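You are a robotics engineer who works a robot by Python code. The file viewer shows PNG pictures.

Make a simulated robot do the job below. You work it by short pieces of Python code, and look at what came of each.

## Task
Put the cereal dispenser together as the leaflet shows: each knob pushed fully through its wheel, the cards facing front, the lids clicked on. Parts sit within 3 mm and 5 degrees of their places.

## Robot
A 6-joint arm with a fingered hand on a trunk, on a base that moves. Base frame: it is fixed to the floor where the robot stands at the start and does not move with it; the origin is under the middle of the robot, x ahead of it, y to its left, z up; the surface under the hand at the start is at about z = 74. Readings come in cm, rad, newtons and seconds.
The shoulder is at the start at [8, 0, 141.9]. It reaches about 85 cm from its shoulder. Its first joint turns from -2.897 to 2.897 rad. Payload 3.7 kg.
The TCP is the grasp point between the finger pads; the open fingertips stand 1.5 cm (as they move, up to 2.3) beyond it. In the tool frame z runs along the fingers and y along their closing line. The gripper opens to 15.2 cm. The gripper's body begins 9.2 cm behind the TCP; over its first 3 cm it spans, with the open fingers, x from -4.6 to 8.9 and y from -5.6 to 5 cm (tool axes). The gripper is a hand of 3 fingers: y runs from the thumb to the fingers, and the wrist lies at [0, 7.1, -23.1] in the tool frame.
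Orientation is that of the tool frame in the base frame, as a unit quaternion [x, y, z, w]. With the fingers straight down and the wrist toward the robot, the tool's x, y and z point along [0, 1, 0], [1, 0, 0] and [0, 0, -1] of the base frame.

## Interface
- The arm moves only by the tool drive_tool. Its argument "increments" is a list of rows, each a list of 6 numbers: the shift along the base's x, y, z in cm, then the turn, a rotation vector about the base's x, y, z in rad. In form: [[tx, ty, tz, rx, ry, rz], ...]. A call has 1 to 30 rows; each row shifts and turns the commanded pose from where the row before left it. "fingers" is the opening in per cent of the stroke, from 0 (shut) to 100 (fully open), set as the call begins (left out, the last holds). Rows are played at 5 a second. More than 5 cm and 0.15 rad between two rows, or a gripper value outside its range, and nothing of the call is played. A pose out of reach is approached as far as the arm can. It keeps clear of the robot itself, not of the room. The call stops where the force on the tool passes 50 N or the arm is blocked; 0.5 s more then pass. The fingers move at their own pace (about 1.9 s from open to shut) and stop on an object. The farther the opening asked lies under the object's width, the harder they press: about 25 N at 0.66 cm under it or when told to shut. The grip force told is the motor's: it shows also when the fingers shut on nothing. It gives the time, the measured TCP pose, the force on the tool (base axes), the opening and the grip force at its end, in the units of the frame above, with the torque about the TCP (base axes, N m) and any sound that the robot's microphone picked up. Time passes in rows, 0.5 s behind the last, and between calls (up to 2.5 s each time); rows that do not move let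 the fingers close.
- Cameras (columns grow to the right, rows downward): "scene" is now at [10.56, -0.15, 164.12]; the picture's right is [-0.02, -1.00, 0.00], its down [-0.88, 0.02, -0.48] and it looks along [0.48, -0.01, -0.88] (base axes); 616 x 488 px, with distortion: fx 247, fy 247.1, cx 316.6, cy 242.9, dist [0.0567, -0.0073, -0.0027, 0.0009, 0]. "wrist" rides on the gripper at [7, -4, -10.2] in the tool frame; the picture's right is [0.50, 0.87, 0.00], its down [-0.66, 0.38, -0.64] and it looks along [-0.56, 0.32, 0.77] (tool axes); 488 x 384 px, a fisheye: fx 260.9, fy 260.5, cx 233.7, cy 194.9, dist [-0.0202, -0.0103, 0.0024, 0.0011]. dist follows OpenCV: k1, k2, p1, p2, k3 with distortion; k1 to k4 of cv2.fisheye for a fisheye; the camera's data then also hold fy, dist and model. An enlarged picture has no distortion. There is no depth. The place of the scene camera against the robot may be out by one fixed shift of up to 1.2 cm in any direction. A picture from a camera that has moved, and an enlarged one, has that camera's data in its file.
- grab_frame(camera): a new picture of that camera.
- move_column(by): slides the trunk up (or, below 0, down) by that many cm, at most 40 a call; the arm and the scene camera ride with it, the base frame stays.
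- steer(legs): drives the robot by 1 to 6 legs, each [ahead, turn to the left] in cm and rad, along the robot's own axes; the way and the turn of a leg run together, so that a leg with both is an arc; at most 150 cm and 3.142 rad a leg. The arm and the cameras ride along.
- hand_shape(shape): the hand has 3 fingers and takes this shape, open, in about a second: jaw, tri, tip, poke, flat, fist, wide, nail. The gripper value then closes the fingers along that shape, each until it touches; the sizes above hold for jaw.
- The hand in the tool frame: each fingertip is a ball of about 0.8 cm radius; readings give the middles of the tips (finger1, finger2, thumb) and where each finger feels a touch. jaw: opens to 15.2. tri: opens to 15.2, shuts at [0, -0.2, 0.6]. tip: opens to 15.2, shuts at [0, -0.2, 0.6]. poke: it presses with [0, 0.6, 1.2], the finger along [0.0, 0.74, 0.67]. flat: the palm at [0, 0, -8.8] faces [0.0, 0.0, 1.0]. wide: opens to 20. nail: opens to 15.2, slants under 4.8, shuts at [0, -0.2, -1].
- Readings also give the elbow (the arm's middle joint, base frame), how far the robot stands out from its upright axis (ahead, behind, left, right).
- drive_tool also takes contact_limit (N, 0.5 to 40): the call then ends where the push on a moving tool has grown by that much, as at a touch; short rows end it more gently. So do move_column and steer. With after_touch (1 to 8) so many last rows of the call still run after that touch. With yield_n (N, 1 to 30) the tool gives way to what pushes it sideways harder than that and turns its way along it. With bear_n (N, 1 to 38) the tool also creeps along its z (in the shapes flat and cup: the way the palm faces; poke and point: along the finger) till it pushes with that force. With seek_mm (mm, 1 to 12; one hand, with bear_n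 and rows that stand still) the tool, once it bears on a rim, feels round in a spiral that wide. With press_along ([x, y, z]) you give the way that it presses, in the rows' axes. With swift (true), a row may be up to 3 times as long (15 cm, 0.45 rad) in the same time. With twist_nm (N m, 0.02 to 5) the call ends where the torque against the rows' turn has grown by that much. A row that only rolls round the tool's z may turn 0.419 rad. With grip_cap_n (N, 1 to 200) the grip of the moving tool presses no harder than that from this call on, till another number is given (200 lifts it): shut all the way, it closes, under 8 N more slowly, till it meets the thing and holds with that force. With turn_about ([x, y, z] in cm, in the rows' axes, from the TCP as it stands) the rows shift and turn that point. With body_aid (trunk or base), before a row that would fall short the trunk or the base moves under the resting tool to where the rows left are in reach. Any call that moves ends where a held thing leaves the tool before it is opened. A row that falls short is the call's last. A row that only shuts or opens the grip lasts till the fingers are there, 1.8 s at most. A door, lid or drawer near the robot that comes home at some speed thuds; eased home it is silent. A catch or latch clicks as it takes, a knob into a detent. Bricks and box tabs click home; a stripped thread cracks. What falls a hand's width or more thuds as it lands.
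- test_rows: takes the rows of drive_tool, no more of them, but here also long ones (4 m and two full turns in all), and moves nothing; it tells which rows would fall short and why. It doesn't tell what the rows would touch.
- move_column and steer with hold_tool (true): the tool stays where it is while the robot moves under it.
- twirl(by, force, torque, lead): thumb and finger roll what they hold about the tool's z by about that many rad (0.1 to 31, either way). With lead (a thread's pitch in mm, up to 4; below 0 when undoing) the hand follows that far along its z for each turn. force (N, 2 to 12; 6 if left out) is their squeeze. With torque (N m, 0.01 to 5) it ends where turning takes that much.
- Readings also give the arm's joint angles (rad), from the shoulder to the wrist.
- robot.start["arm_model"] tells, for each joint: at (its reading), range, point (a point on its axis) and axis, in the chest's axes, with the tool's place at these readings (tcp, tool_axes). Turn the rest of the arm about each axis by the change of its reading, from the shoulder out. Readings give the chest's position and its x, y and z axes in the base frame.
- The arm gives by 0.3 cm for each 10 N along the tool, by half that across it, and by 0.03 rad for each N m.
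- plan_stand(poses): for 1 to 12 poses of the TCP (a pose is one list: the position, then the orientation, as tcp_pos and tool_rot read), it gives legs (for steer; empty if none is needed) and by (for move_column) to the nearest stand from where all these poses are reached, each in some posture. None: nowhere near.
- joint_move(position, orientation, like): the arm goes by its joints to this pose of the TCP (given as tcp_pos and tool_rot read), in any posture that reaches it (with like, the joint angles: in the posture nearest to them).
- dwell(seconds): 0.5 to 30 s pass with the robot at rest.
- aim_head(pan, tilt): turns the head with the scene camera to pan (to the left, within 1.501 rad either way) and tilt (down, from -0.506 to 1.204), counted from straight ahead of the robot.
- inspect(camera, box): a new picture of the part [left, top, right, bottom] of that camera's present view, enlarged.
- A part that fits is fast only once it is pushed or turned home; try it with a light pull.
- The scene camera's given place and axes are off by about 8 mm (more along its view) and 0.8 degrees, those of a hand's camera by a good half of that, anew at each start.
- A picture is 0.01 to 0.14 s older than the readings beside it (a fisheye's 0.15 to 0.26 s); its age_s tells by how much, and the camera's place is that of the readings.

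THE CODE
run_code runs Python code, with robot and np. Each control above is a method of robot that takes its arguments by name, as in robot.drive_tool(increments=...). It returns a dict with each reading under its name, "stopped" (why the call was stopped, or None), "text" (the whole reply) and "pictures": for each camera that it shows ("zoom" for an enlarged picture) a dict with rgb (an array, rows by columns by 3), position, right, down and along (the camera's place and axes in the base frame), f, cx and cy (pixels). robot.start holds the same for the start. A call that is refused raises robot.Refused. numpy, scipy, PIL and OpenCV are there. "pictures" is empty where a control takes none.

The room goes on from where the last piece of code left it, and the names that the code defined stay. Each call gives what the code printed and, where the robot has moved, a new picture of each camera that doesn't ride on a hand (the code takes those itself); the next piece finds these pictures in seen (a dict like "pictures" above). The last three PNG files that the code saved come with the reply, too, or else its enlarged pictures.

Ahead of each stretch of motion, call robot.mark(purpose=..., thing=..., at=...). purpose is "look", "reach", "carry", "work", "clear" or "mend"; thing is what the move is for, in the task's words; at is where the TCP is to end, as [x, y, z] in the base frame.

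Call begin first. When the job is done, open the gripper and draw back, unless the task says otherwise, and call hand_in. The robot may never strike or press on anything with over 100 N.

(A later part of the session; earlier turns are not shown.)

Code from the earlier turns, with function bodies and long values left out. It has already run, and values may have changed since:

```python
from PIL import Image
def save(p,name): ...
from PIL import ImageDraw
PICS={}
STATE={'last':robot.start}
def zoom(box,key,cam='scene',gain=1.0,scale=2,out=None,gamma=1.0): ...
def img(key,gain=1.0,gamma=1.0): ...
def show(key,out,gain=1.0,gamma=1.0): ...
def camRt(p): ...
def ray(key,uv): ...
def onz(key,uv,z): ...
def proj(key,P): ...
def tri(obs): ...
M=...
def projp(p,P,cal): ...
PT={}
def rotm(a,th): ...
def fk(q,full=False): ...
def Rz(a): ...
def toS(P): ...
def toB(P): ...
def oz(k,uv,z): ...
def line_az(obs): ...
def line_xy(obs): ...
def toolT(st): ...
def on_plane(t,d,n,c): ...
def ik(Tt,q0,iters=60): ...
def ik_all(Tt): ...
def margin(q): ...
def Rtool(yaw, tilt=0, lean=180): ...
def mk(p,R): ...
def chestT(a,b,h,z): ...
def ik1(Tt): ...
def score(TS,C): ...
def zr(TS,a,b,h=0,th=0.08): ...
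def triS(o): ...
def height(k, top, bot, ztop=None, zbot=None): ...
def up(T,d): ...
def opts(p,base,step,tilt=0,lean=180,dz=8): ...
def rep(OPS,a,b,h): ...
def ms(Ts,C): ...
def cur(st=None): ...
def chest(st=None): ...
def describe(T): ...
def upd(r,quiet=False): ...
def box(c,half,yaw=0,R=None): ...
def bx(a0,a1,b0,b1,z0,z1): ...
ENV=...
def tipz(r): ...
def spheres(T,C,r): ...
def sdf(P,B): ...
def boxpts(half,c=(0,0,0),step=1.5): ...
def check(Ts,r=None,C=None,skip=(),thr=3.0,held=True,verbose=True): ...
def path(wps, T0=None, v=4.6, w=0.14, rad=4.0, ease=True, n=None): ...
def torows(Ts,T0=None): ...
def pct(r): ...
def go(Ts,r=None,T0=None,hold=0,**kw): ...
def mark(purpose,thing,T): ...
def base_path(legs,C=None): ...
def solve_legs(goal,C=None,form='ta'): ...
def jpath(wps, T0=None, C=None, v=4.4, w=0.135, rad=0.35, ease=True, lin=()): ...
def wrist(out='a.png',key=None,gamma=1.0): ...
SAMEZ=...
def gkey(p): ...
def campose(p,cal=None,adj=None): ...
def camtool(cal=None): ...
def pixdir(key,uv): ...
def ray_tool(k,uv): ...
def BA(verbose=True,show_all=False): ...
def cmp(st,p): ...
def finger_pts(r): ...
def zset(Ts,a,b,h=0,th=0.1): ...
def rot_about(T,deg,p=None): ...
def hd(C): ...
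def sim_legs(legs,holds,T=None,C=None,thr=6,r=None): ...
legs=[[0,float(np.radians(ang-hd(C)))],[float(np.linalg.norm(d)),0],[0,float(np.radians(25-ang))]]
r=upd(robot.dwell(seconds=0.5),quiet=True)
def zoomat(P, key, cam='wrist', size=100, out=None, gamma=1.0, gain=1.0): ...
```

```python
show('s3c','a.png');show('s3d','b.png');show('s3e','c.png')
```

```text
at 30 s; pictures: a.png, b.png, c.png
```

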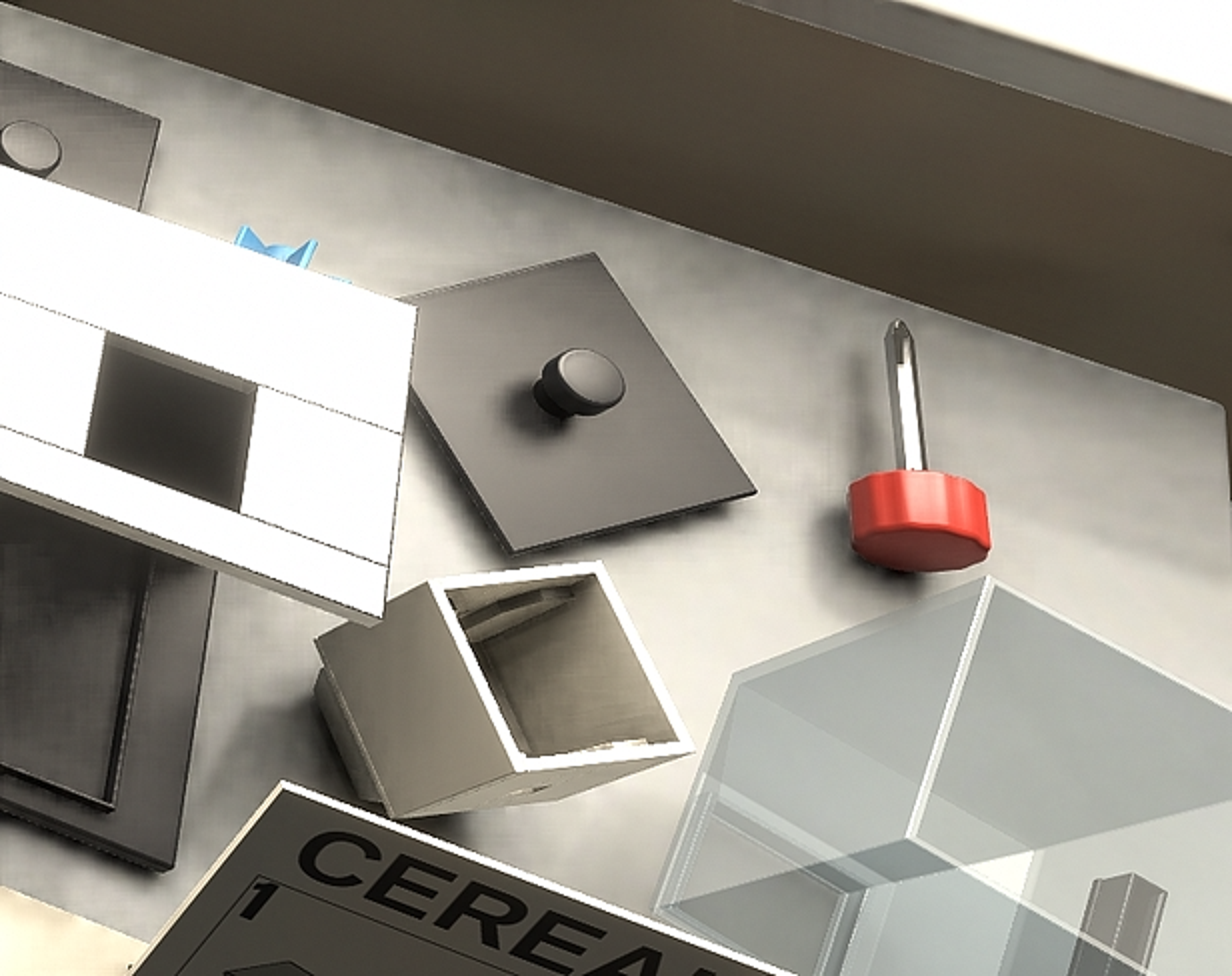

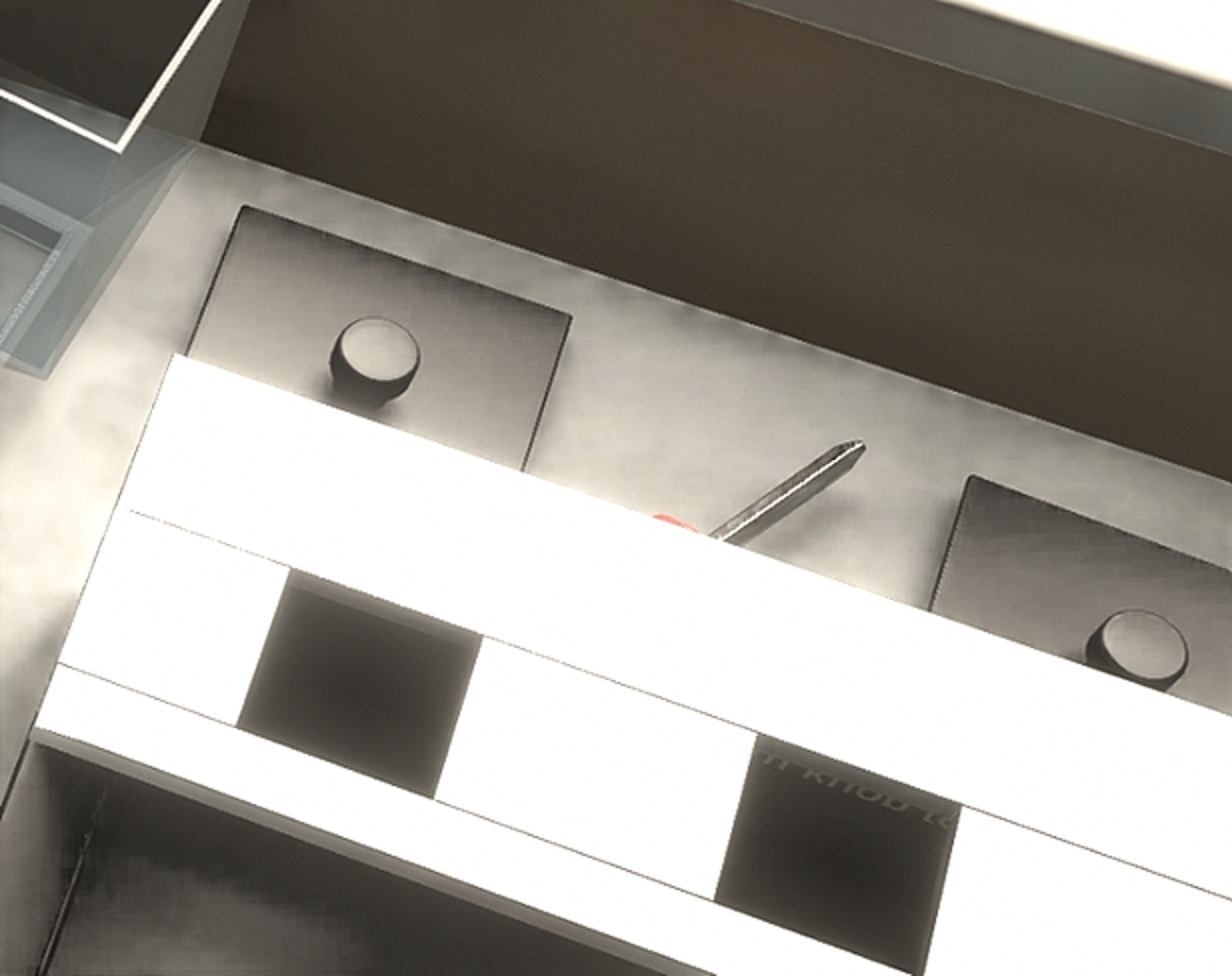

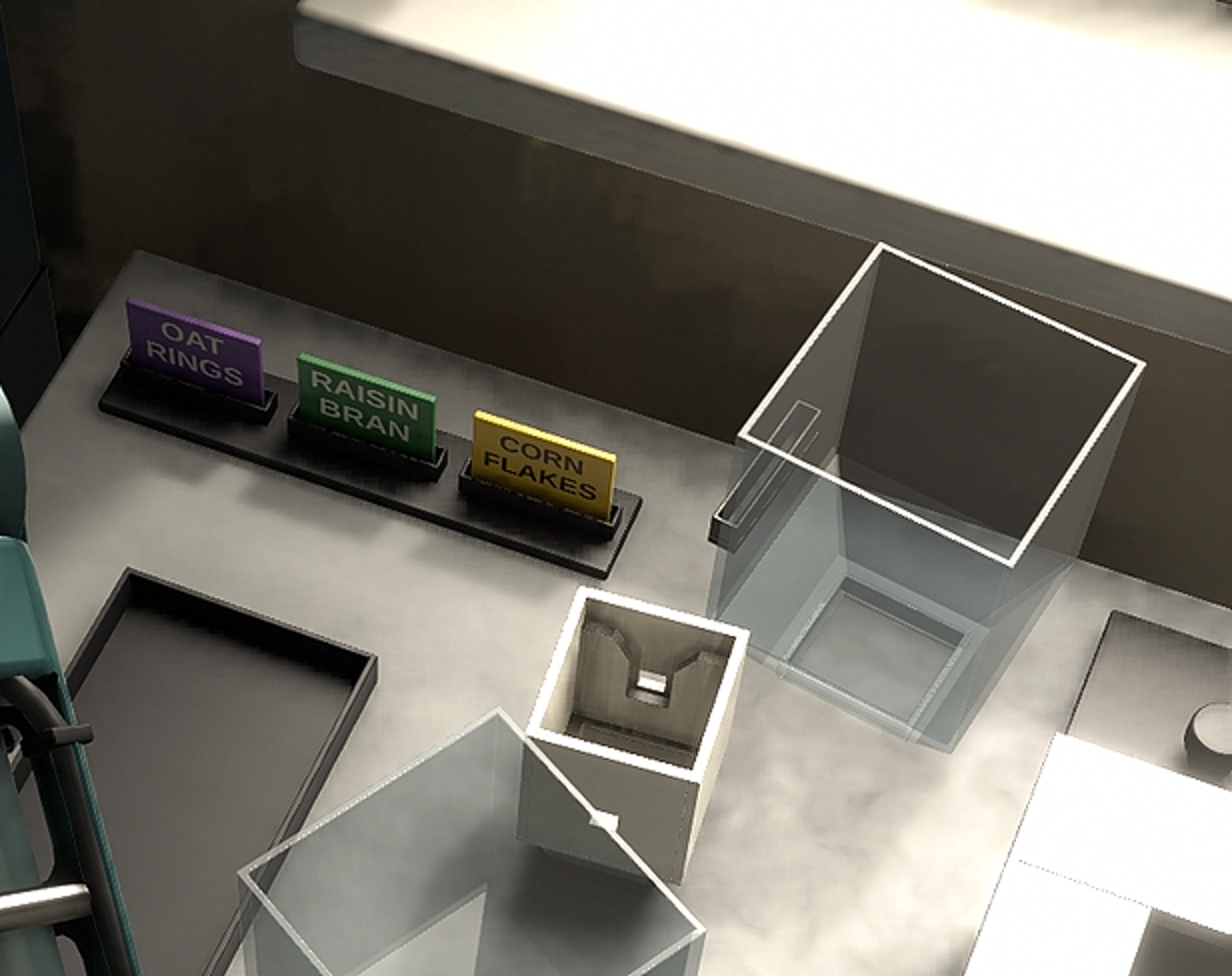

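```python
def add(n,*obs): M.setdefault(n,[]).extend(obs)
add('base_FL',('s3b',(102,668))); add('rim_FL',('s3b',(173,661))); add('top_FL',('s3b',(200,409))); add('top_BL',('s3b',(298,153)))
add('hL_FL',('s3b',(340,409))); add('hL_FR',('s3b',(477,458))); add('hL_BR',('s3b',(510,347))); add('hL_BL',('s3b',(378,300)))
add('top_FR',('s3c',(383,617))); add('top_BR',('s3c',(417,308))); add('base_FR',('s3c',(173,866)),('w3c',(562,624))); add('rim_FR',('s3c',(112,806)),('w3c',(593,604)))
add('grille_BR',('w3c',(284,440))); add('k1tip',('w3c',(446,449))); add('foot',('w3c',(469,505)))
add('h1a',('s3a',(671,398))); add('h1b',('s3a',(871,635)),('w3c',(596,141))); add('h1c',('s3a',(1135,454))); add('h1d',('s3a',(930,232)))
add('ho2a',('s3e',(527,734))); add('ho2b',('s3e',(700,781))); add('ho2c',('s3e',(749,632))); add('ho2d',('s3e',(581,586)))
add('h2a',('s3e',(737,436))); add('h2b',('s3e',(1013,566))); add('h2c',('s3e',(1145,363))); add('h2d',('s3e',(880,243)),('s0a',(957,82)))
add('cardYl',('s3e',(475,412)),('w3b',(574,848))); add('cardYr',('s3e',(616,456)),('w3b',(532,945)))
add('cardGl',('s3e',(299,355)),('w3b',(643,691)),('s0a',(444,281))); add('cardGr',('s3e',(437,396)),('w3b',(590,816)),('s0a',(585,309)))
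add('cardPl',('s3e',(127,299)),('w3b',(738,477)),('s0a',(261,242))); add('cardPr',('s3e',(262,340)),('w3b',(665,648)),('s0a',(401,269)))
add('tray_NL',('w3a',(728,324)),('s3a',(136,818))); add('tray_NR',('w3a',(873,798)),('w0a',(309,832)))
add('tray_FL',('w3b',(400,684)),('s3e',(129,568)),('s0a',(277,520))); add('tray_FR',('w3b',(350,884)),('s3e',(377,656)),('w0f',(449,953)))
add('ho3a',('s3c',(427,581)),('s0d',(505,640))); add('ho3b',('s3c',(602,561)),('s0d',(697,592))); add('ho3c',('s3c',(694,751)),('s0d',(789,785))); add('ho3d',('s3c',(518,771)),('s0d',(591,829)))
add('h3a',('s3c',(989,575)),('s0d',(1043,532))); add('h3b',('s3c',(906,837)),('s0d',(931,820)))
add('leafTL',('s3c',(283,781)),('s0d',(82,790)))
add('l1a',('s3d',(243,206)),('s0c',(404,96))); add('l1b',('s3d',(572,317)),('s0c',(675,156))); add('l1k',('s3d',(379,349)),('s0c',(495,192)))
add('l2a',('s3d',(970,476)),('s0d',(32,123))); add('l2b',('s3c',(160,121)),('s0d',(317,196))); add('l2k',('s3d',(1142,645)),('s0d',(147,232)))
add('l3b',('s3c',(594,253)),('s0d',(802,287))); add('l3c',('s3c',(757,491)),('s0d',(970,526))); add('l3k',('s3c',(590,378)),('s0d',(769,413)))
add('k2tip',('s3d',(861,444)),('s0c',(901,230))); add('k3tip',('s3c',(897,321)),('s0d',(1124,320)))
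add('hold_a',('s3a',(912,707)),('s0b',(581,583))); add('hold_b',('s3a',(931,728)),('s0b',(599,599))); add('hold_c',('s3a',(1089,616)),('s0b',(768,475))); add('hold_d',('s3a',(1070,598)),('s0b',(750,458))); add('hold_e',('s3a',(933,746)),('s0b',(611,622)))
SAMEZ[1]+=['h2d','h3a','h3b']; SAMEZ[2]+=['ho3a','ho3b','ho3c','ho3d']; SAMEZ[3]+=['cardGl','cardGr','cardPl','cardPr']
SAMEZ+=[['tray_NL','tray_NR','tray_FL','tray_FR'],['l1a','l1b','l2a','l2b','l3b','l3c'],['l1k','l2k','l3k'],['k1tip','k2tip','k3tip'],['hold_a','hold_b','hold_c','hold_d']]
SIG={'wrist':(0.0015,0.07),'scene':(0.0015,0.07)}
BA(show_all=True)
```

```text
base_FL [-11.172  19.486  75.056] [0.2, 1.4, 0.6, 1.9]
rim_FL [-10.09   16.944  75.74 ] [1.3, 0.2, 0.2, 1.7]
top_FL [-4.773 19.581 86.879] [0.8, 2.0, 1.0, 0.4]
top_BL [ 7.822 19.511 86.877] [0.6, 3.5, 0.7]
top_FR [ -4.786 -20.38   86.885] [1.2, 2.5, 1.1]
top_BR [  7.717 -20.442  86.886] [0.9, 2.1, 0.9]
h1a [-9.734 41.783 90.093] [1.5, 0.9, 0.4]
h1b [-14.914  32.752  90.086] [1.0, 1.6, 1.2, 0.9]
h1c [-5.886 27.503 90.09 ] [0.5, 0.3, 0.5]
h1d [-0.687 36.602 90.094] [2.1, 0.6, 1.7]
ho2a [ 2.566 36.571 83.93 ] [1.1, 1.4, 0.5]
ho2b [ 3.145 30.305 83.925] [1.6, 1.3, 0.5]
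ho2c [ 9.772 30.849 83.926] [0.8, 1.3, 0.5]
ho2d [ 9.261 37.136 83.927] [0.6, 1.7, 0.9]
h2a [13.021 33.18  90.092] [1.1, 1.8, 1.1]
h2b [11.388 22.832 90.093] [0.7, 1.0, 0.5]
h2c [21.666 21.145 90.09 ] [0.8, 1.2, 0.5]
cardYl [19.152 45.12  78.974] [1.4, 0.5, 0.9, 0.3]
cardYr [19.283 39.125 78.975] [1.9, 1.3, 1.5, 1.2]
k1tip [-15.173  -3.263  76.004] [0.7, 0.8, 1.3, 1.0]
grille_BR [-20.674  -2.146  75.059] [0.6, 1.0, 1.1]
grille_BL [-21.115  30.947  75.059] [0.4, 0.4]
grille_FL [-31.263  30.842  75.062] [1.0, 1.0]
grille_FR [-30.69   -2.279  75.06 ] [0.2, 0.2]
hL_FL [-2.722 14.742 86.881] [0.6, 0.7, 0.5]
hL_FR [-2.753  9.459 86.883] [1.1, 0.4, 1.7]
hL_BR [ 2.419  9.473 86.884] [1.0, 1.0, 0.8]
hL_BL [ 2.45  14.732 86.883] [1.3, 0.4, 1.0]
base_FR [-11.179 -20.285  75.053] [2.4, 0.9, 0.7, 1.1]
rim_FR [-10.098 -17.662  75.742] [0.5, 1.2, 0.8, 0.6]
foot [-14.07  -11.623  73.963] [0.4, 1.0, 0.8]
ho1a [-24.941  42.698  83.928] [1.1, 0.6]
ho1b [-20.237  37.81   83.927] [0.2, 0.1]
ho1c [-24.905  33.429  83.931] [1.5, 1.1]
ho1d [-29.53   38.313  83.928] [0.1, 0.1]
tray_NL [-25.145  56.05   75.689] [0.2, 1.0, 1.3, 1.4]
tab_a [-24.336   8.29   76.797] [0.4, 0.4]
tab_b [-27.392   8.231  76.784] [0.0, 0.0]
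h2d [23.379 31.426 90.091] [0.4, 0.4]
cardGl [19.089 52.788 78.975] [0.9, 0.3, 1.2]
cardGr [19.235 46.877 78.977] [1.3, 0.4, 1.3]
cardPl [19.04  60.476 78.978] [1.3, 1.0, 0.8]
cardPr [19.204 54.552 78.979] [0.7, 0.8, 1.3]
tray_NR [-25.181  45.029  75.694] [1.0, 0.9]
tray_FL [ 8.846 55.9   75.695] [1.0, 1.4, 2.1]
tray_FR [ 8.814 45.041 75.69 ] [1.8, 1.1, 0.5]
ho3a [ -1.2   -23.267  83.927] [1.2, 1.2]
ho3b [  2.04 -28.82  83.93] [1.4, 1.3]
ho3c [ -3.908 -32.106  83.927] [0.7, 0.7]
ho3d [ -6.969 -26.623  83.929] [0.9, 0.9]
h3a [  2.675 -36.735  90.091] [0.3, 0.2]
h3b [ -7.551 -34.244  90.09 ] [0.7, 0.7]
leafTL [-18.209 -11.317 100.489] [0.3, 0.3]
l1a [22.799 19.007 75.02 ] [0.1, 0.1]
l1b [22.701  8.095 75.02 ] [0.2, 0.2]
l1k [17.344 13.645 77.354] [0.2, 0.2]
l2a [21.709 -4.716 75.02 ] [0.7, 0.8]
l2b [ 21.178 -15.611  75.021] [0.5, 0.5]
l2k [16.026 -9.809 77.354] [1.8, 2.2]
l3b [ 21.778 -33.222  75.02 ] [0.3, 0.3]
l3c [ 13.082 -39.735  75.02 ] [0.2, 0.2]
l3k [ 14.12  -31.994  77.355] [2.4, 2.1]
k2tip [20.738 -1.124 76.004] [0.8, 1.1]
k3tip [ 22.572 -44.146  76.004] [0.1, 0.1]
hold_a [-13.387  31.741  82.357] [0.2, 0.2]
hold_b [-13.809  30.913  82.358] [1.2, 1.3]
hold_c [-7.998 27.534 82.357] [0.9, 0.9]
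hold_d [-7.581 28.35  82.357] [0.4, 0.4]
hold_e [-14.003  30.711  81.366] [0.0, 0.0]
{'wrist': array([-0.004,  0.008,  0.002, -0.442,  0.054,  0.306]), 'scene': array([ 0.004, -0.007,  0.002, -0.17 , -0.515, -1.332])} cost 36.1
sd [0.001 0.002 0.002 0.05  0.208 0.304 0.002 0.002 0.002 0.184 0.24  0.363]
scene [ 10.55  -0.17 164.15] [-0.269  0.176  0.032] [-0.001 -0.008 -0.002]
scene [ 10.56  -0.15 164.12] [0.086 0.097 0.055] [-0.009 -0.006  0.057]
scene [ 22.15  27.41 164.15] [ 0.332 -0.291 -0.071] [ 0.008  0.017 -0.047]
wrist [ 39.3   48.34 116.05] [-0.137 -0.809 -0.643] [-0.003 -0.029  0.02 ]
wrist [ 53.66  17.72 108.58] [0.309 0.094 0.531] [-0.008  0.037 -0.075]
wrist [ 59.04  56.98 108.3 ] [ 0.042 -0.107  0.196] [ 0.013 -0.009  0.042]
at 30 s; pictures: none, as the robot has not moved
```

```python
ENV['tray']=bx(-25.17,8.83,45.03,55.98,74,75.7)
def Cz(z,C=None):
    C=(chest() if C is None else C).copy(); C[2,3]=z; return C
def zlist(Ts,C=None,th=0.08):
    o=[(z,round(float(min(score(T,Cz(z,C))[0] for T in Ts)),2)) for z in range(104,148,2)]
    return [x for x in o if x[1]>th]
def tcp_for(R,pt_world,pt_tool): return mk(np.array(pt_world,float)-R@np.array(pt_tool,float),R)
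for psi,tl in [(-30,0),(-30,5),(-30,8),(-30,12),(-90,0),(-150,0),(150,0),(90,0)]:
    print(psi,tl,zlist([tcp_for(Rtool(psi,tl,180),[-8.17,56.2,75.25],[0,0,0.58])]))
for psi,tl in [(60,8),(0,8),(0,14),(-60,14),(120,8)]:
    print('place',psi,tl,zlist([mk([-9.8,-.4,77.2],Rtool(psi,tl,180)),mk([-16,3,83],Rtool(psi,tl,180))]))
```

```text
-30 0 []
-30 5 [(114, 0.11), (116, 0.1)]
-30 8 [(114, 0.09), (116, 0.15), (118, 0.14)]
-30 12 [(116, 0.13), (118, 0.19), (120, 0.21), (122, 0.14)]
-90 0 [(104, 0.27), (106, 0.3), (108, 0.35), (110, 0.39), (112, 0.44), (114, 0.49), (116, 0.54), (118, 0.53), (120, 0.46), (122, 0.38), (124, 0.29), (126, 0.2), (128, 0.11)]
-150 0 [(120, 0.09), (122, 0.1), (124, 0.11), (126, 0.13), (128, 0.15), (130, 0.17), (132, 0.12)]
150 0 [(104, 0.14), (106, 0.18), (108, 0.22), (110, 0.26), (112, 0.3), (114, 0.35), (116, 0.36), (118, 0.3), (120, 0.23), (122, 0.15)]
90 0 []
place 60 8 [(134, 0.13), (136, 0.19), (138, 0.25), (140, 0.2)]
place 0 8 []
place 0 14 []
place -60 14 []
place 120 8 [(116, 0.11), (118, 0.18), (120, 0.26), (122, 0.33), (124, 0.4), (126, 0.45), (128, 0.5), (130, 0.54), (132, 0.57), (134, 0.59), (136, 0.58), (138, 0.57), (140, 0.57), (142, 0.45), (144, 0.3), (146, 0.14)]
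at 30 s; pictures: none, as the robot has not moved
```

```python
def column(z,**kw):
    by=float(z-chest()[2,3]); return upd(robot.move_column(by=by,**kw))
def settle(): return upd(robot.dwell(seconds=0.5),quiet=True)
Tg=tcp_for(Rtool(-30.1,9.5,180),[-8.17,56.17,75.27],[0,0,0.58])
dz=chest()[2,3]-118
Th=up(Tg,3.5); P=jpath([up(Th,dz)]); check(P,thr=6)
check([up(Th,d) for d in np.linspace(dz,0,9)],C=[Cz(118+d) for d in np.linspace(dz,0,9)],thr=6)
mark('reach','tray',Tg)
r=go(P,r=2.6)
r=column(118); settle(); print(describe(cur()),describe(Th))
wrist('a.png')
zoomat([-8.2,55.9,75.5],'w4a',size=150,out='b.png',gamma=0.7)
```

```text
n=6 min margin 0.09 at 5 q=[-0.211  0.934  0.     0.867  0.573 -1.913  1.303] maxjump 0.18 end q=[-0.211  0.934  0.     0.867  0.573 -1.913  1.303] clear: {'fridge': (4.81, 'cam', 5)}
n=9 min margin 0.09 at 3 q=[-0.211  0.934  0.     0.867  0.573 -1.913  1.303] maxjump 0.00 end q=[-0.211  0.934  0.     0.867  0.573 -1.913  1.303] clear: {'fridge': (4.81, 'cam', 8), 'tray': (2.25, 'fing1', 8), 'table': (3.52, 'fing2', 8)}
t=31.6 p=[ -8.36  56.26 103.42] psi=-30.0 tilt=9.6 lean=-180 F=[ 0.4 -0.4  0.3] M=[-0.    0.01  0.01] w=3.63 g=0.0 stop=None
   q [-0.211, 0.929, 0.0, 0.881, 0.574, -1.918, 1.306] base [-58.   15.9 142. ] 24.7 tips [[2.13, 1.24, 0.59], [-2.3, 1.37, 0.62], [0.02, -2.53, 0.65]] ["joints allow a turn about the tool's z of: [1.745, -0.524]", 'stops so far: 1']
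t=35.1 p=[-8.28 56.35 79.36] psi=-30.0 tilt=9.7 lean=-179 F=[ 0.9 -0.3 -0.3] M=[-0.03 -0.02 -0.01] w=3.63 g=0.1 stop=None
   q [-0.211, 0.929, 0.0, 0.881, 0.574, -1.916, 1.306] base [-58.   15.9 118. ] 24.7 tips [[2.13, 1.24, 0.59], [-2.3, 1.37, 0.62], [0.02, -2.53, 0.65]] ['stops so far: 1']
p=[-8.36 56.16 79.44] psi=-30.0 tilt=9.7 lean=-179 p=[-8.27 56.17 79.34] psi=-30.1 tilt=9.5 lean=180
at 36 s; pictures: scene, a.png, b.png
```

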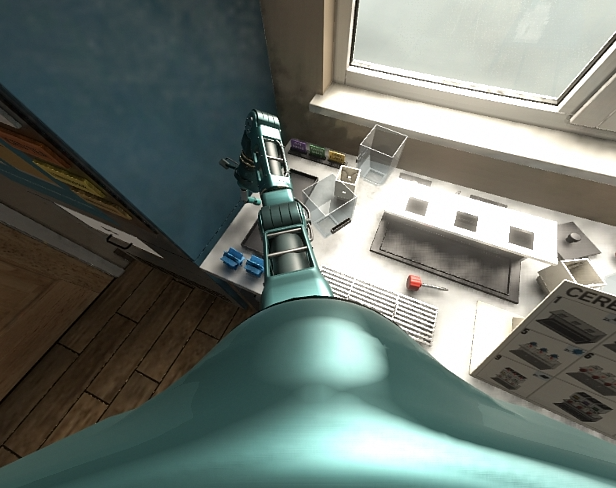

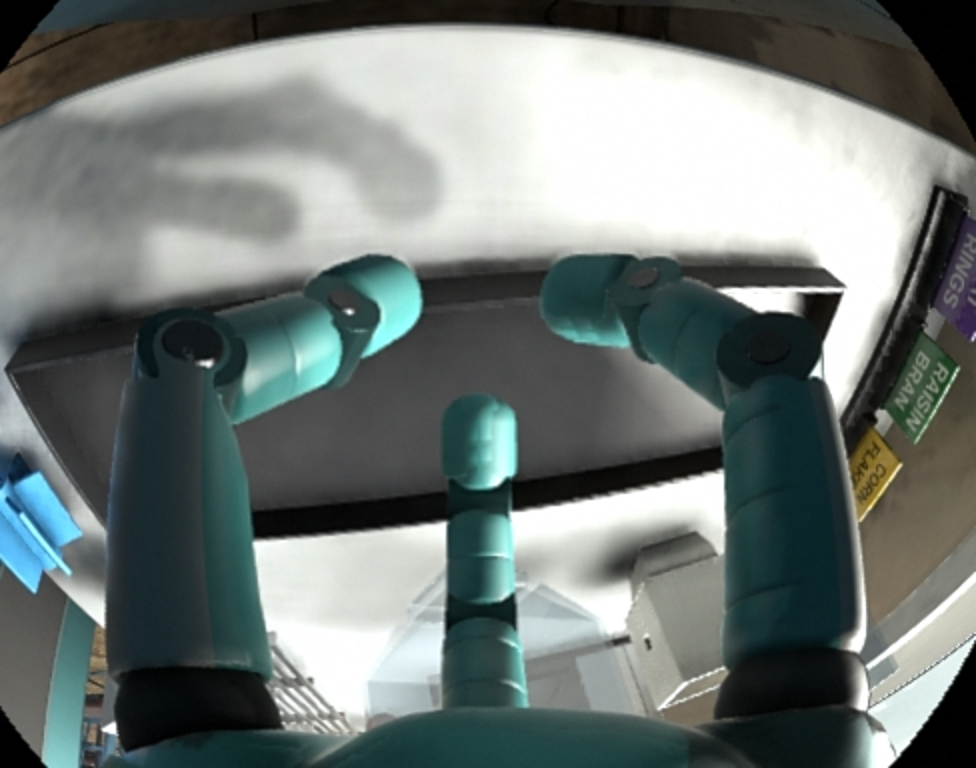

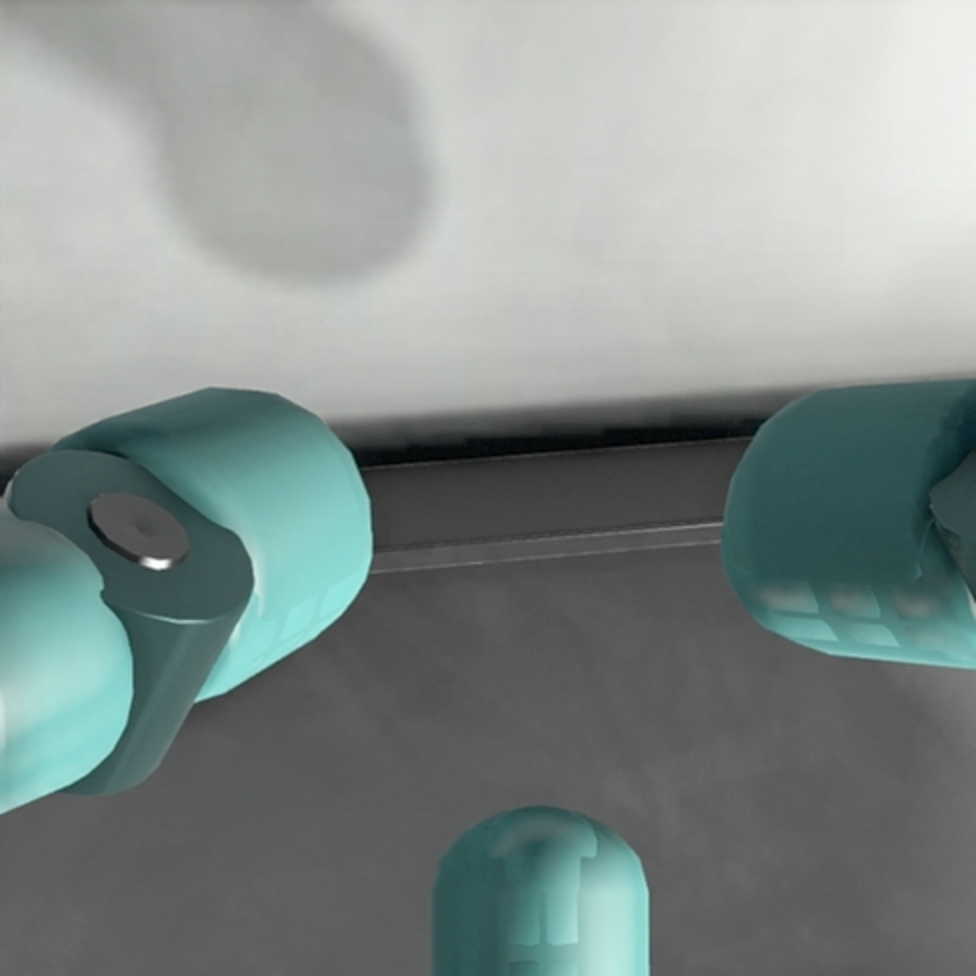

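```python
def draw(key,out,pts=(),lines=(),tips=False,gamma=1.0,gain=1.0,frame='S'):
    I=img(key,gain,gamma); D=ImageDraw.Draw(I); p=PICS[key]
    for P in pts:
        u=proj(key,toB(P)); D.line([u[0]-6,u[1],u[0]+6,u[1]],fill=(255,0,0)); D.line([u[0],u[1]-6,u[0],u[1]+6],fill=(255,0,0))
    R,t=campose(p)
    for L in lines:
        col=L[2] if len(L)>2 else (255,255,0)
        Q=toB(np.linspace(L[0],L[1],30)); Q=Q[((Q-t)@R)[:,2]>0.5]
        if len(Q)>1: D.line([tuple(u) for u in proj(key,Q)],fill=col)
    if tips:
        Rc,tc=camtool(); s=p['scale']
        for f in p['tips']:
            c=(np.array(f)-tc)@Rc; d=np.linalg.norm(c); n=c/d; e1=np.cross(n,[0,1,0]); e1/=np.linalg.norm(e1); e2=np.cross(n,e1)
            q=np.array([n+0.8/np.sqrt(d*d-.64)*(np.cos(a)*e1+np.sin(a)*e2) for a in np.linspace(0,2*np.pi,40)])
            uv=(np.c_[q[:,0]/q[:,2]*p['f']+p['cx'],q[:,1]/q[:,2]*p['f']+p['cy']]+0.5)*s-0.5
            D.line([tuple(u) for u in uv],fill=(255,0,255))
    I.save(out)
_zoom=zoom
def zoom(box,key,cam='scene',gain=1.0,scale=2,out=None,gamma=1.0):
    p=_zoom(box,key,cam,gain,scale,out,gamma); p['tips']=STATE['last']['fingertips']; return p
PICS['w4a']['tips']=STATE['last']['fingertips']
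for uv in [(372,552),(722,522),(370,572),(722,544)]: print(oz('w4a',uv,75.69))
for uv in [(362,467),(752,436)]: print(oz('w4a',uv,74.0))
draw('w4a','a.png',tips=True,gamma=0.7)
zoom([466,300,616,440],'s4a',out='b.png',gain=2)
zoomat([-22,54,75.5],'w4b',size=100); zoomat([8.8,55.9,75.5],'w4c',size=100)
I=Image.new('RGB',(1952,976)); I.paste(img('w4b',gamma=0.7),(0,0)); I.paste(img('w4c',gamma=0.7),(976,0)); I.save('c.png')
```

```text
[-9.525 55.864 75.69 ]
[-5.81  55.844 75.69 ]
[-9.558 55.629 75.69 ]
[-5.784 55.575 75.69 ]
[-9.445 55.936 74.   ]
[-4.964 55.921 74.   ]
at 36 s; pictures: a.png, b.png, c.png
```

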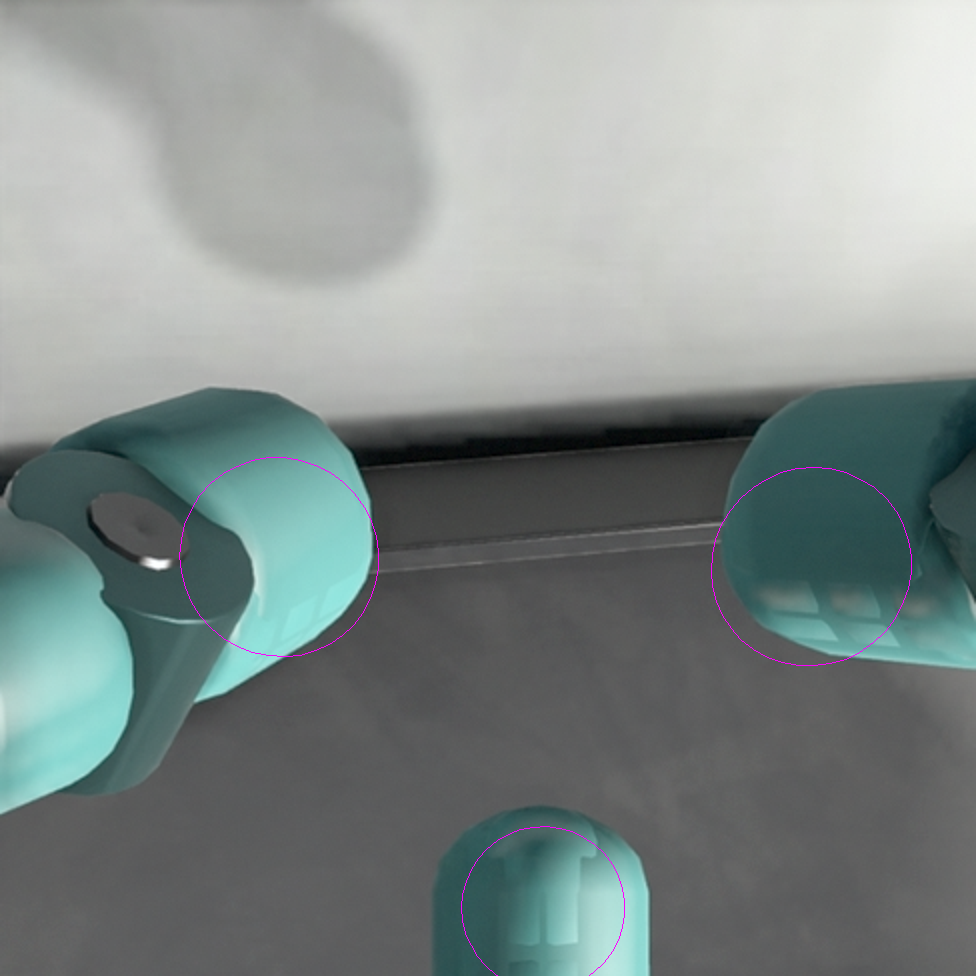

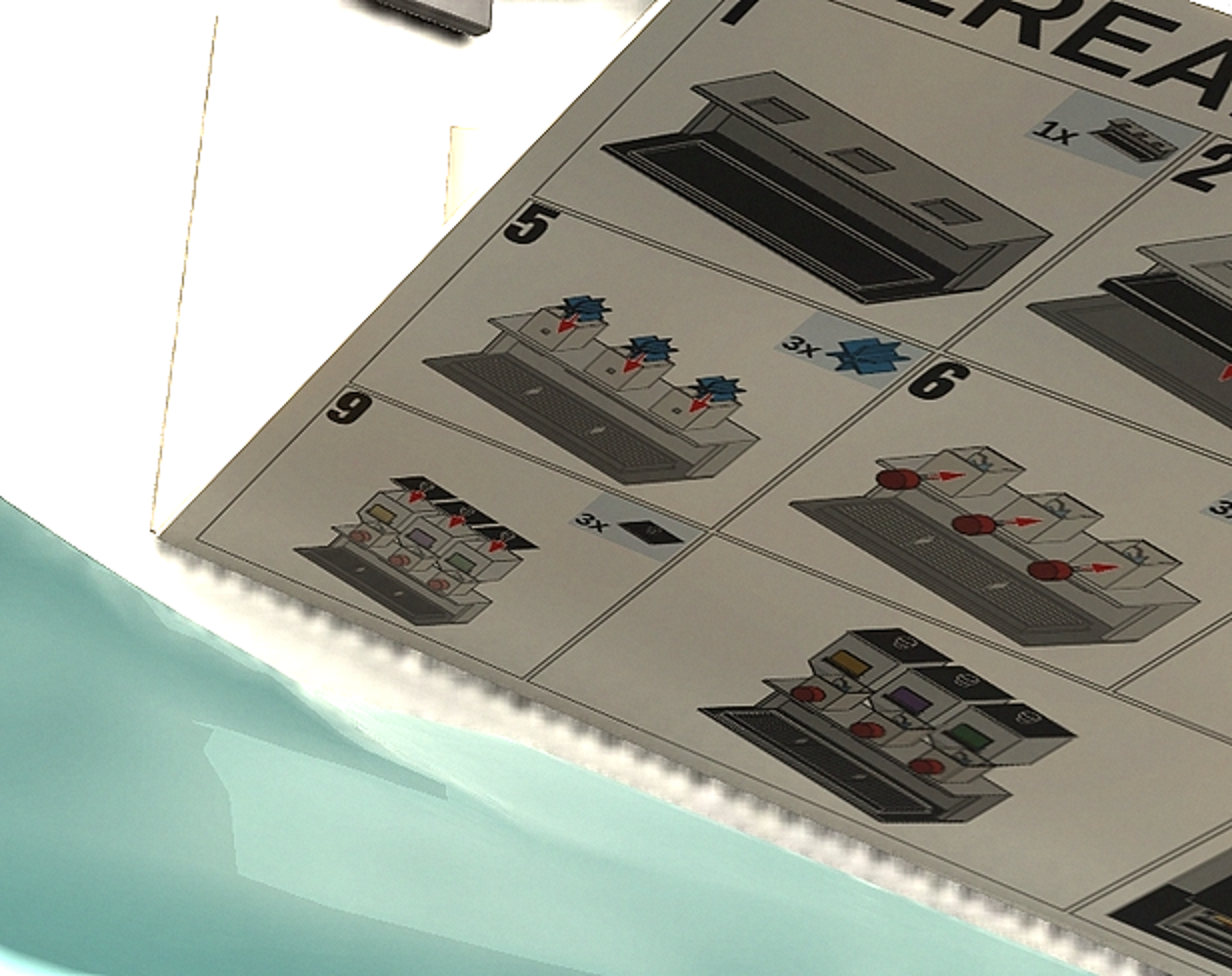

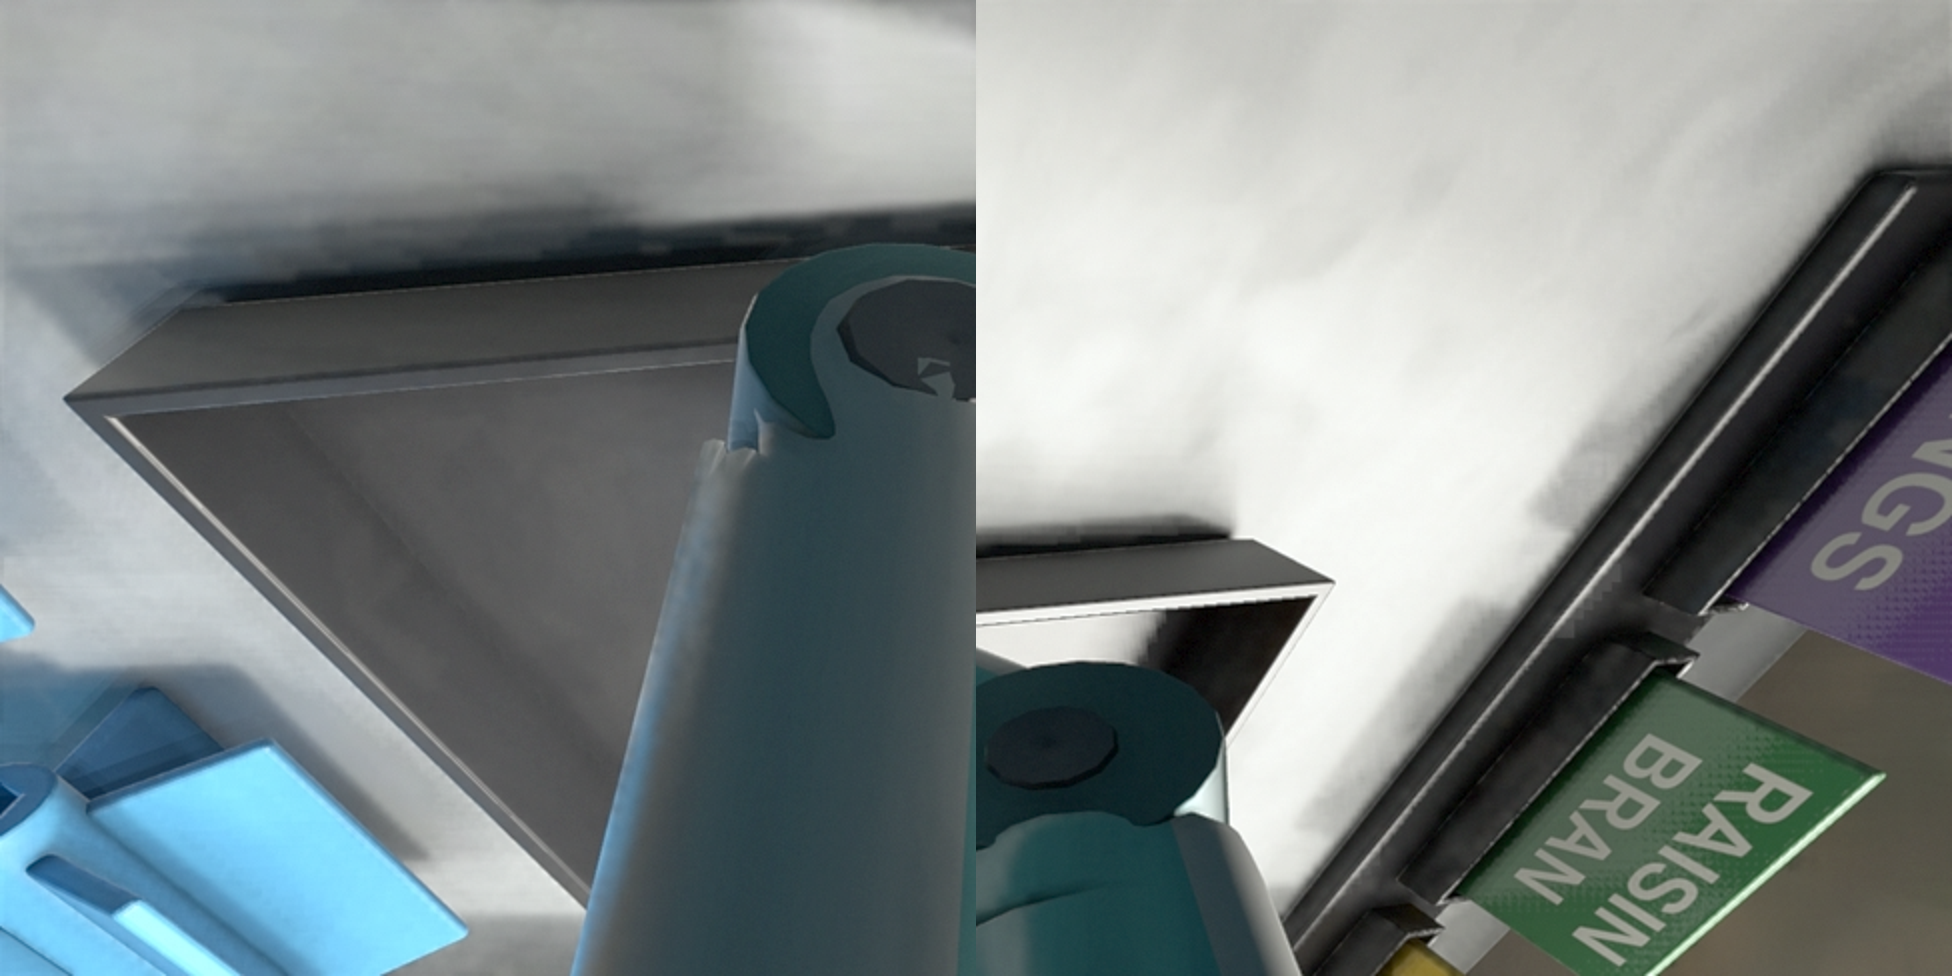

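```python
add('tray_NL',('w4b',(63,398))); add('tray_FL',('w4c',(358,582))); add('cardGl',('w4c',(908,774)))
BA()
for n in ['tray_NL','tray_FL','tray_NR','rim_FL','rim_FR','top_FL','base_FL']: print(n,toS(PT[n]))
for uv in [(372,552),(722,522),(370,572),(722,544)]: print(oz('w4a',uv,toS(PT['tray_NL'])[2]))
print(height('w4c',(358,582),(276,540),ztop=toS(PT['tray_NL'])[2]))
```

```text
{'wrist': array([-0.003,  0.008,  0.002, -0.448,  0.035,  0.381]), 'scene': array([ 0.003, -0.007,  0.002, -0.138, -0.536, -1.232])} cost 37.8
sd [0.001 0.002 0.002 0.049 0.194 0.293 0.002 0.002 0.002 0.183 0.235 0.35 ]
scene [ 10.55  -0.17 164.15] [-0.172  0.101  0.001] [-0.002 -0.012  0.001]
scene [ 10.56  -0.15 164.12] [0.067 0.089 0.133] [-0.    -0.001  0.05 ]
scene [ 22.15  27.41 164.15] [ 0.249 -0.21  -0.111] [-0.     0.014 -0.044]
wrist [ 39.3   48.34 116.05] [-0.272 -0.675 -0.713] [-0.008 -0.016  0.028]
wrist [ 53.66  17.72 108.58] [0.498 0.132 0.581] [-0.003  0.064 -0.06 ]
wrist [ 59.04  56.98 108.3 ] [0.159 0.276 0.61 ] [-0.018 -0.021  0.06 ]
wrist [71.47 58.36 89.42] [-0.165 -0.801 -0.269] [ 0.032 -0.023 -0.034]
tray_NL [-25.18   56.009  75.744]
tray_FL [ 8.732 55.851 75.749]
tray_NR [-25.203  45.027  75.747]
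rim_FL [-10.101  16.963  75.7  ]
rim_FR [-10.094 -17.619  75.702]
top_FL [-4.79  19.598 86.837]
base_FL [-11.183  19.504  75.016]
[-9.48  55.915 75.744]
[-5.808 55.894 75.744]
[-9.513 55.684 75.744]
[-5.782 55.628 75.744]
(array([ 8.742, 55.843, 75.744]), np.float64(74.05351360422681))
at 36 s; pictures: none, as the robot has not moved
```

```python
Tg=tcp_for(Rtool(-30.2,9.0,180),[-8.22,56.10,75.32],[0,0,0.6])
P=path([Tg],v=1.5); check(P,r=2.2,thr=1)
mark('reach','tray',Tg)
r=go(P,r=2.2,contact_limit=6)
r=upd(robot.drive_tool(increments=[[0]*6]*4,fingers=0))
print(r['text'])
wrist('a.png'); zoomat([-8.2,55.9,75.5],'w5a',size=150); draw('w5a','b.png',tips=True,gamma=0.7)
```

```text
n=4 min margin 0.11 at 0 q=[-0.212  0.925  0.     0.86   0.57  -1.898  1.293] maxjump 0.05 end q=[-0.209  0.931  0.     0.744  0.559 -1.811  1.237] clear: {'tray': (-1.18, 'fing1', 3), 'table': (0.22, 'fing2', 3)}
t=37.6 p=[-8.31 56.09 75.91] psi=-30.0 tilt=9.3 lean=180 F=[0.1 0.3 2.4] M=[-0.06 -0.03  0.01] w=2.85 g=0.1 stop=None
   q [-0.209, 0.927, 0.0, 0.75, 0.555, -1.813, 1.236] base [-58.   15.9 118. ] 24.7 tips [[1.84, 1.07, 0.57], [-1.88, 1.13, 0.53], [-0.04, -2.24, 0.57]] ['touch: [-, [-1.97, 0.6, 1.45], -]', "joints allow a turn about the tool's z of: [1.745, -0.349]", 'stops so far: 1']
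t=39.5 p=[-8.26 56.28 75.82] psi=-30.0 tilt=9.2 lean=179 F=[-0.3  2.   1.9] M=[-0.04  0.04 -0.03] w=0.19 g=17.9 stop=None
   q [-0.209, 0.929, 0.0, 0.747, 0.555, -1.812, 1.236] base [-58.   15.9 118. ] 24.7 tips [[0.61, 0.26, 0.5], [-0.9, 0.56, 0.55], [-0.04, -0.62, 0.62]] ['mean force: [-0.01, 0.27, 2.65]', 'touch: [-, [-0.64, 0.18, 0.72], [-0.18, -0.28, 0.55]]', "joints allow a turn about the tool's z of: [1.745, -0.349]", 'stops so far: 1']
t: 39.5
tcp_pos: [70.99, 50.24, 75.82]
tool_rot: [0.927, 0.366, 0.062, 0.051]
wrist_force: [0.3, 2.0, 1.9]
mean force: [-0.01, 0.27, 2.65]
moment: [-0.03, 0.05, -0.03]
width: 0.19
grasp_force: 17.9
shape: jaw
fingertips: [[0.61, 0.26, 0.5], [-0.9, 0.56, 0.55], [-0.04, -0.62, 0.62]]
touch: [-, [-0.64, 0.18, 0.72], [-0.18, -0.28, 0.55]]
joint angles: [-0.209, 0.929, 0.0, 0.747, 0.555, -1.812, 1.236]
elbow: [47.43, 37.0, 100.44]
joints allow a turn about the tool's z of: [1.745, -0.349]
trunk travel left (down, up): [-54.0, 30.0]
robot x, y, heading: [11.62, 26.37, 0.136]
stands out: [67.7, 26.8, 30.4, 30.4]
chest position: [11.63, 26.11, 117.96]
chest axes: [[0.9909, 0.1346, 0.0001], [-0.1346, 0.9909, -0.0002], [-0.0001, 0.0002, 1.0]]
head pan, tilt: [-0.024, 1.073]
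stops so far: 1
at 39 s; pictures: scene, a.png, b.png
```

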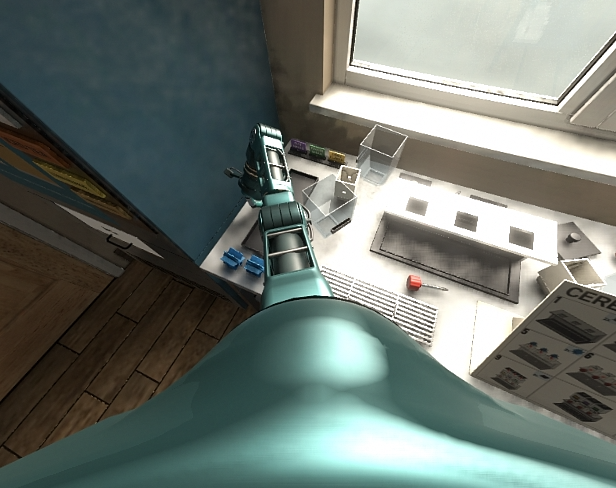

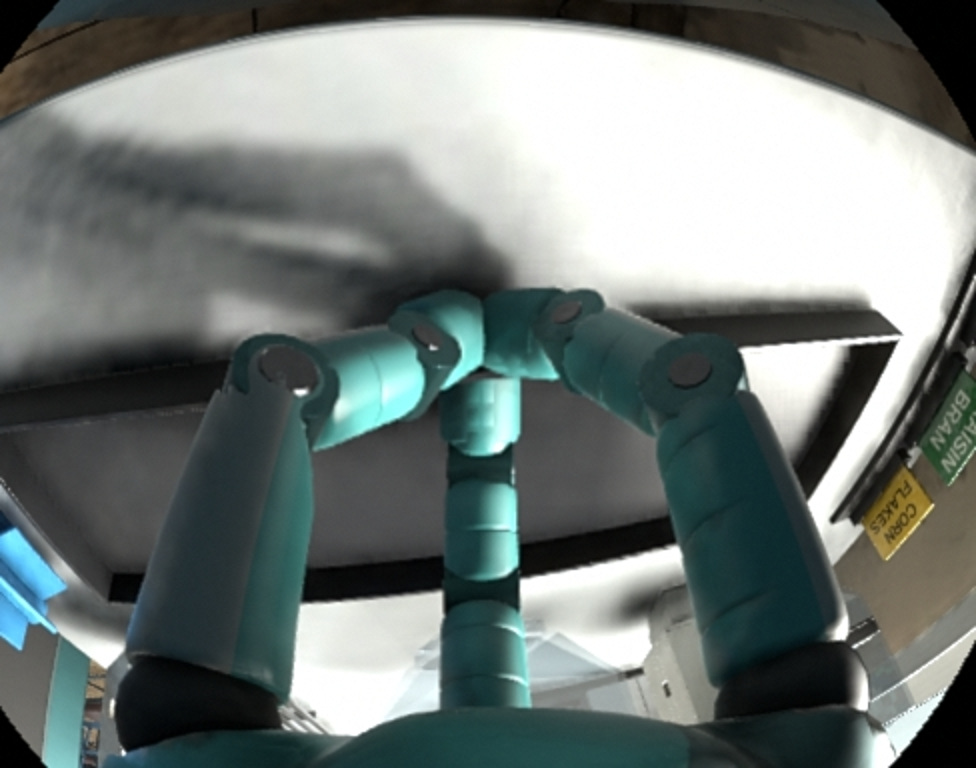

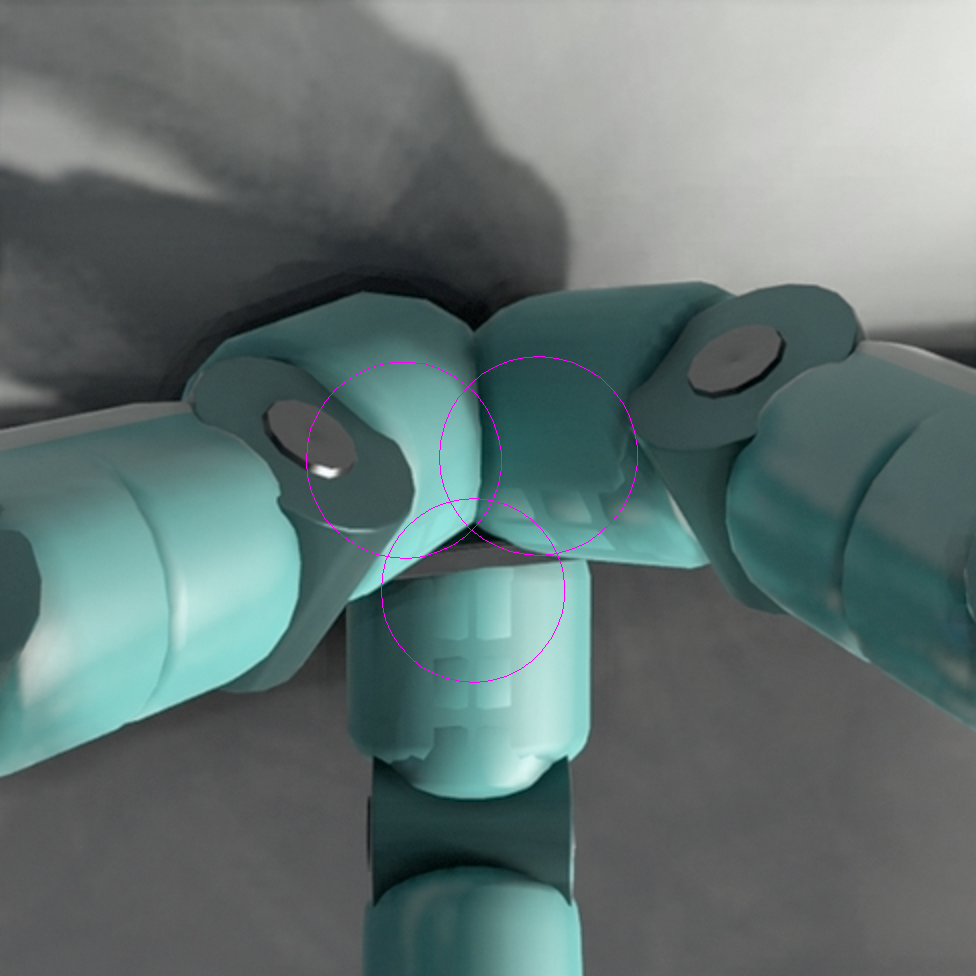

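```python
mark('carry','tray',mk([-9.8,-.4,77.2],np.eye(3)))
r=column(122.5); r=upd(robot.dwell(seconds=0.6))
wrist('a.png',gamma=0.7); zoomat([-8,50,78],'s5a',cam='scene',size=130,out='b.png',gamma=0.7)
```

```text
t=40.7 p=[-8.23 56.17 80.38] psi=-30.1 tilt=9.2 lean=-179 F=[-0.6 -0.5 -2.3] M=[ 0.13  0.01 -0.02] w=0.12 g=25.4 stop=None
   q [-0.208, 0.929, 0.0, 0.745, 0.557, -1.808, 1.23] base [-57.9  16.  122.5] 24.7 tips [[0.61, 0.26, 0.5], [-1.01, 0.58, 0.6], [0.0, -0.53, 0.49]] ['touch: [-, [-0.63, 0.43, 0.42], -]', 'stops so far: 1']
t=41.3 p=[-8.32 56.23 80.33] psi=-30.1 tilt=9.2 lean=-179 F=[-1.  -0.2 -1.7] M=[ 0.15  0.   -0.01] w=0.13 g=24.9 stop=None
   q [-0.208, 0.929, 0.0, 0.745, 0.559, -1.808, 1.232] base [-57.9  16.  122.5] 24.7 tips [[0.61, 0.26, 0.5], [-1.01, 0.58, 0.6], [0.0, -0.53, 0.49]] ['mean force: [0.0, -0.13, -2.59]', 'touch: [-, [-0.63, 0.34, 0.55], -]', 'stops so far: 1']
at 41 s; pictures: scene, a.png, b.png
```

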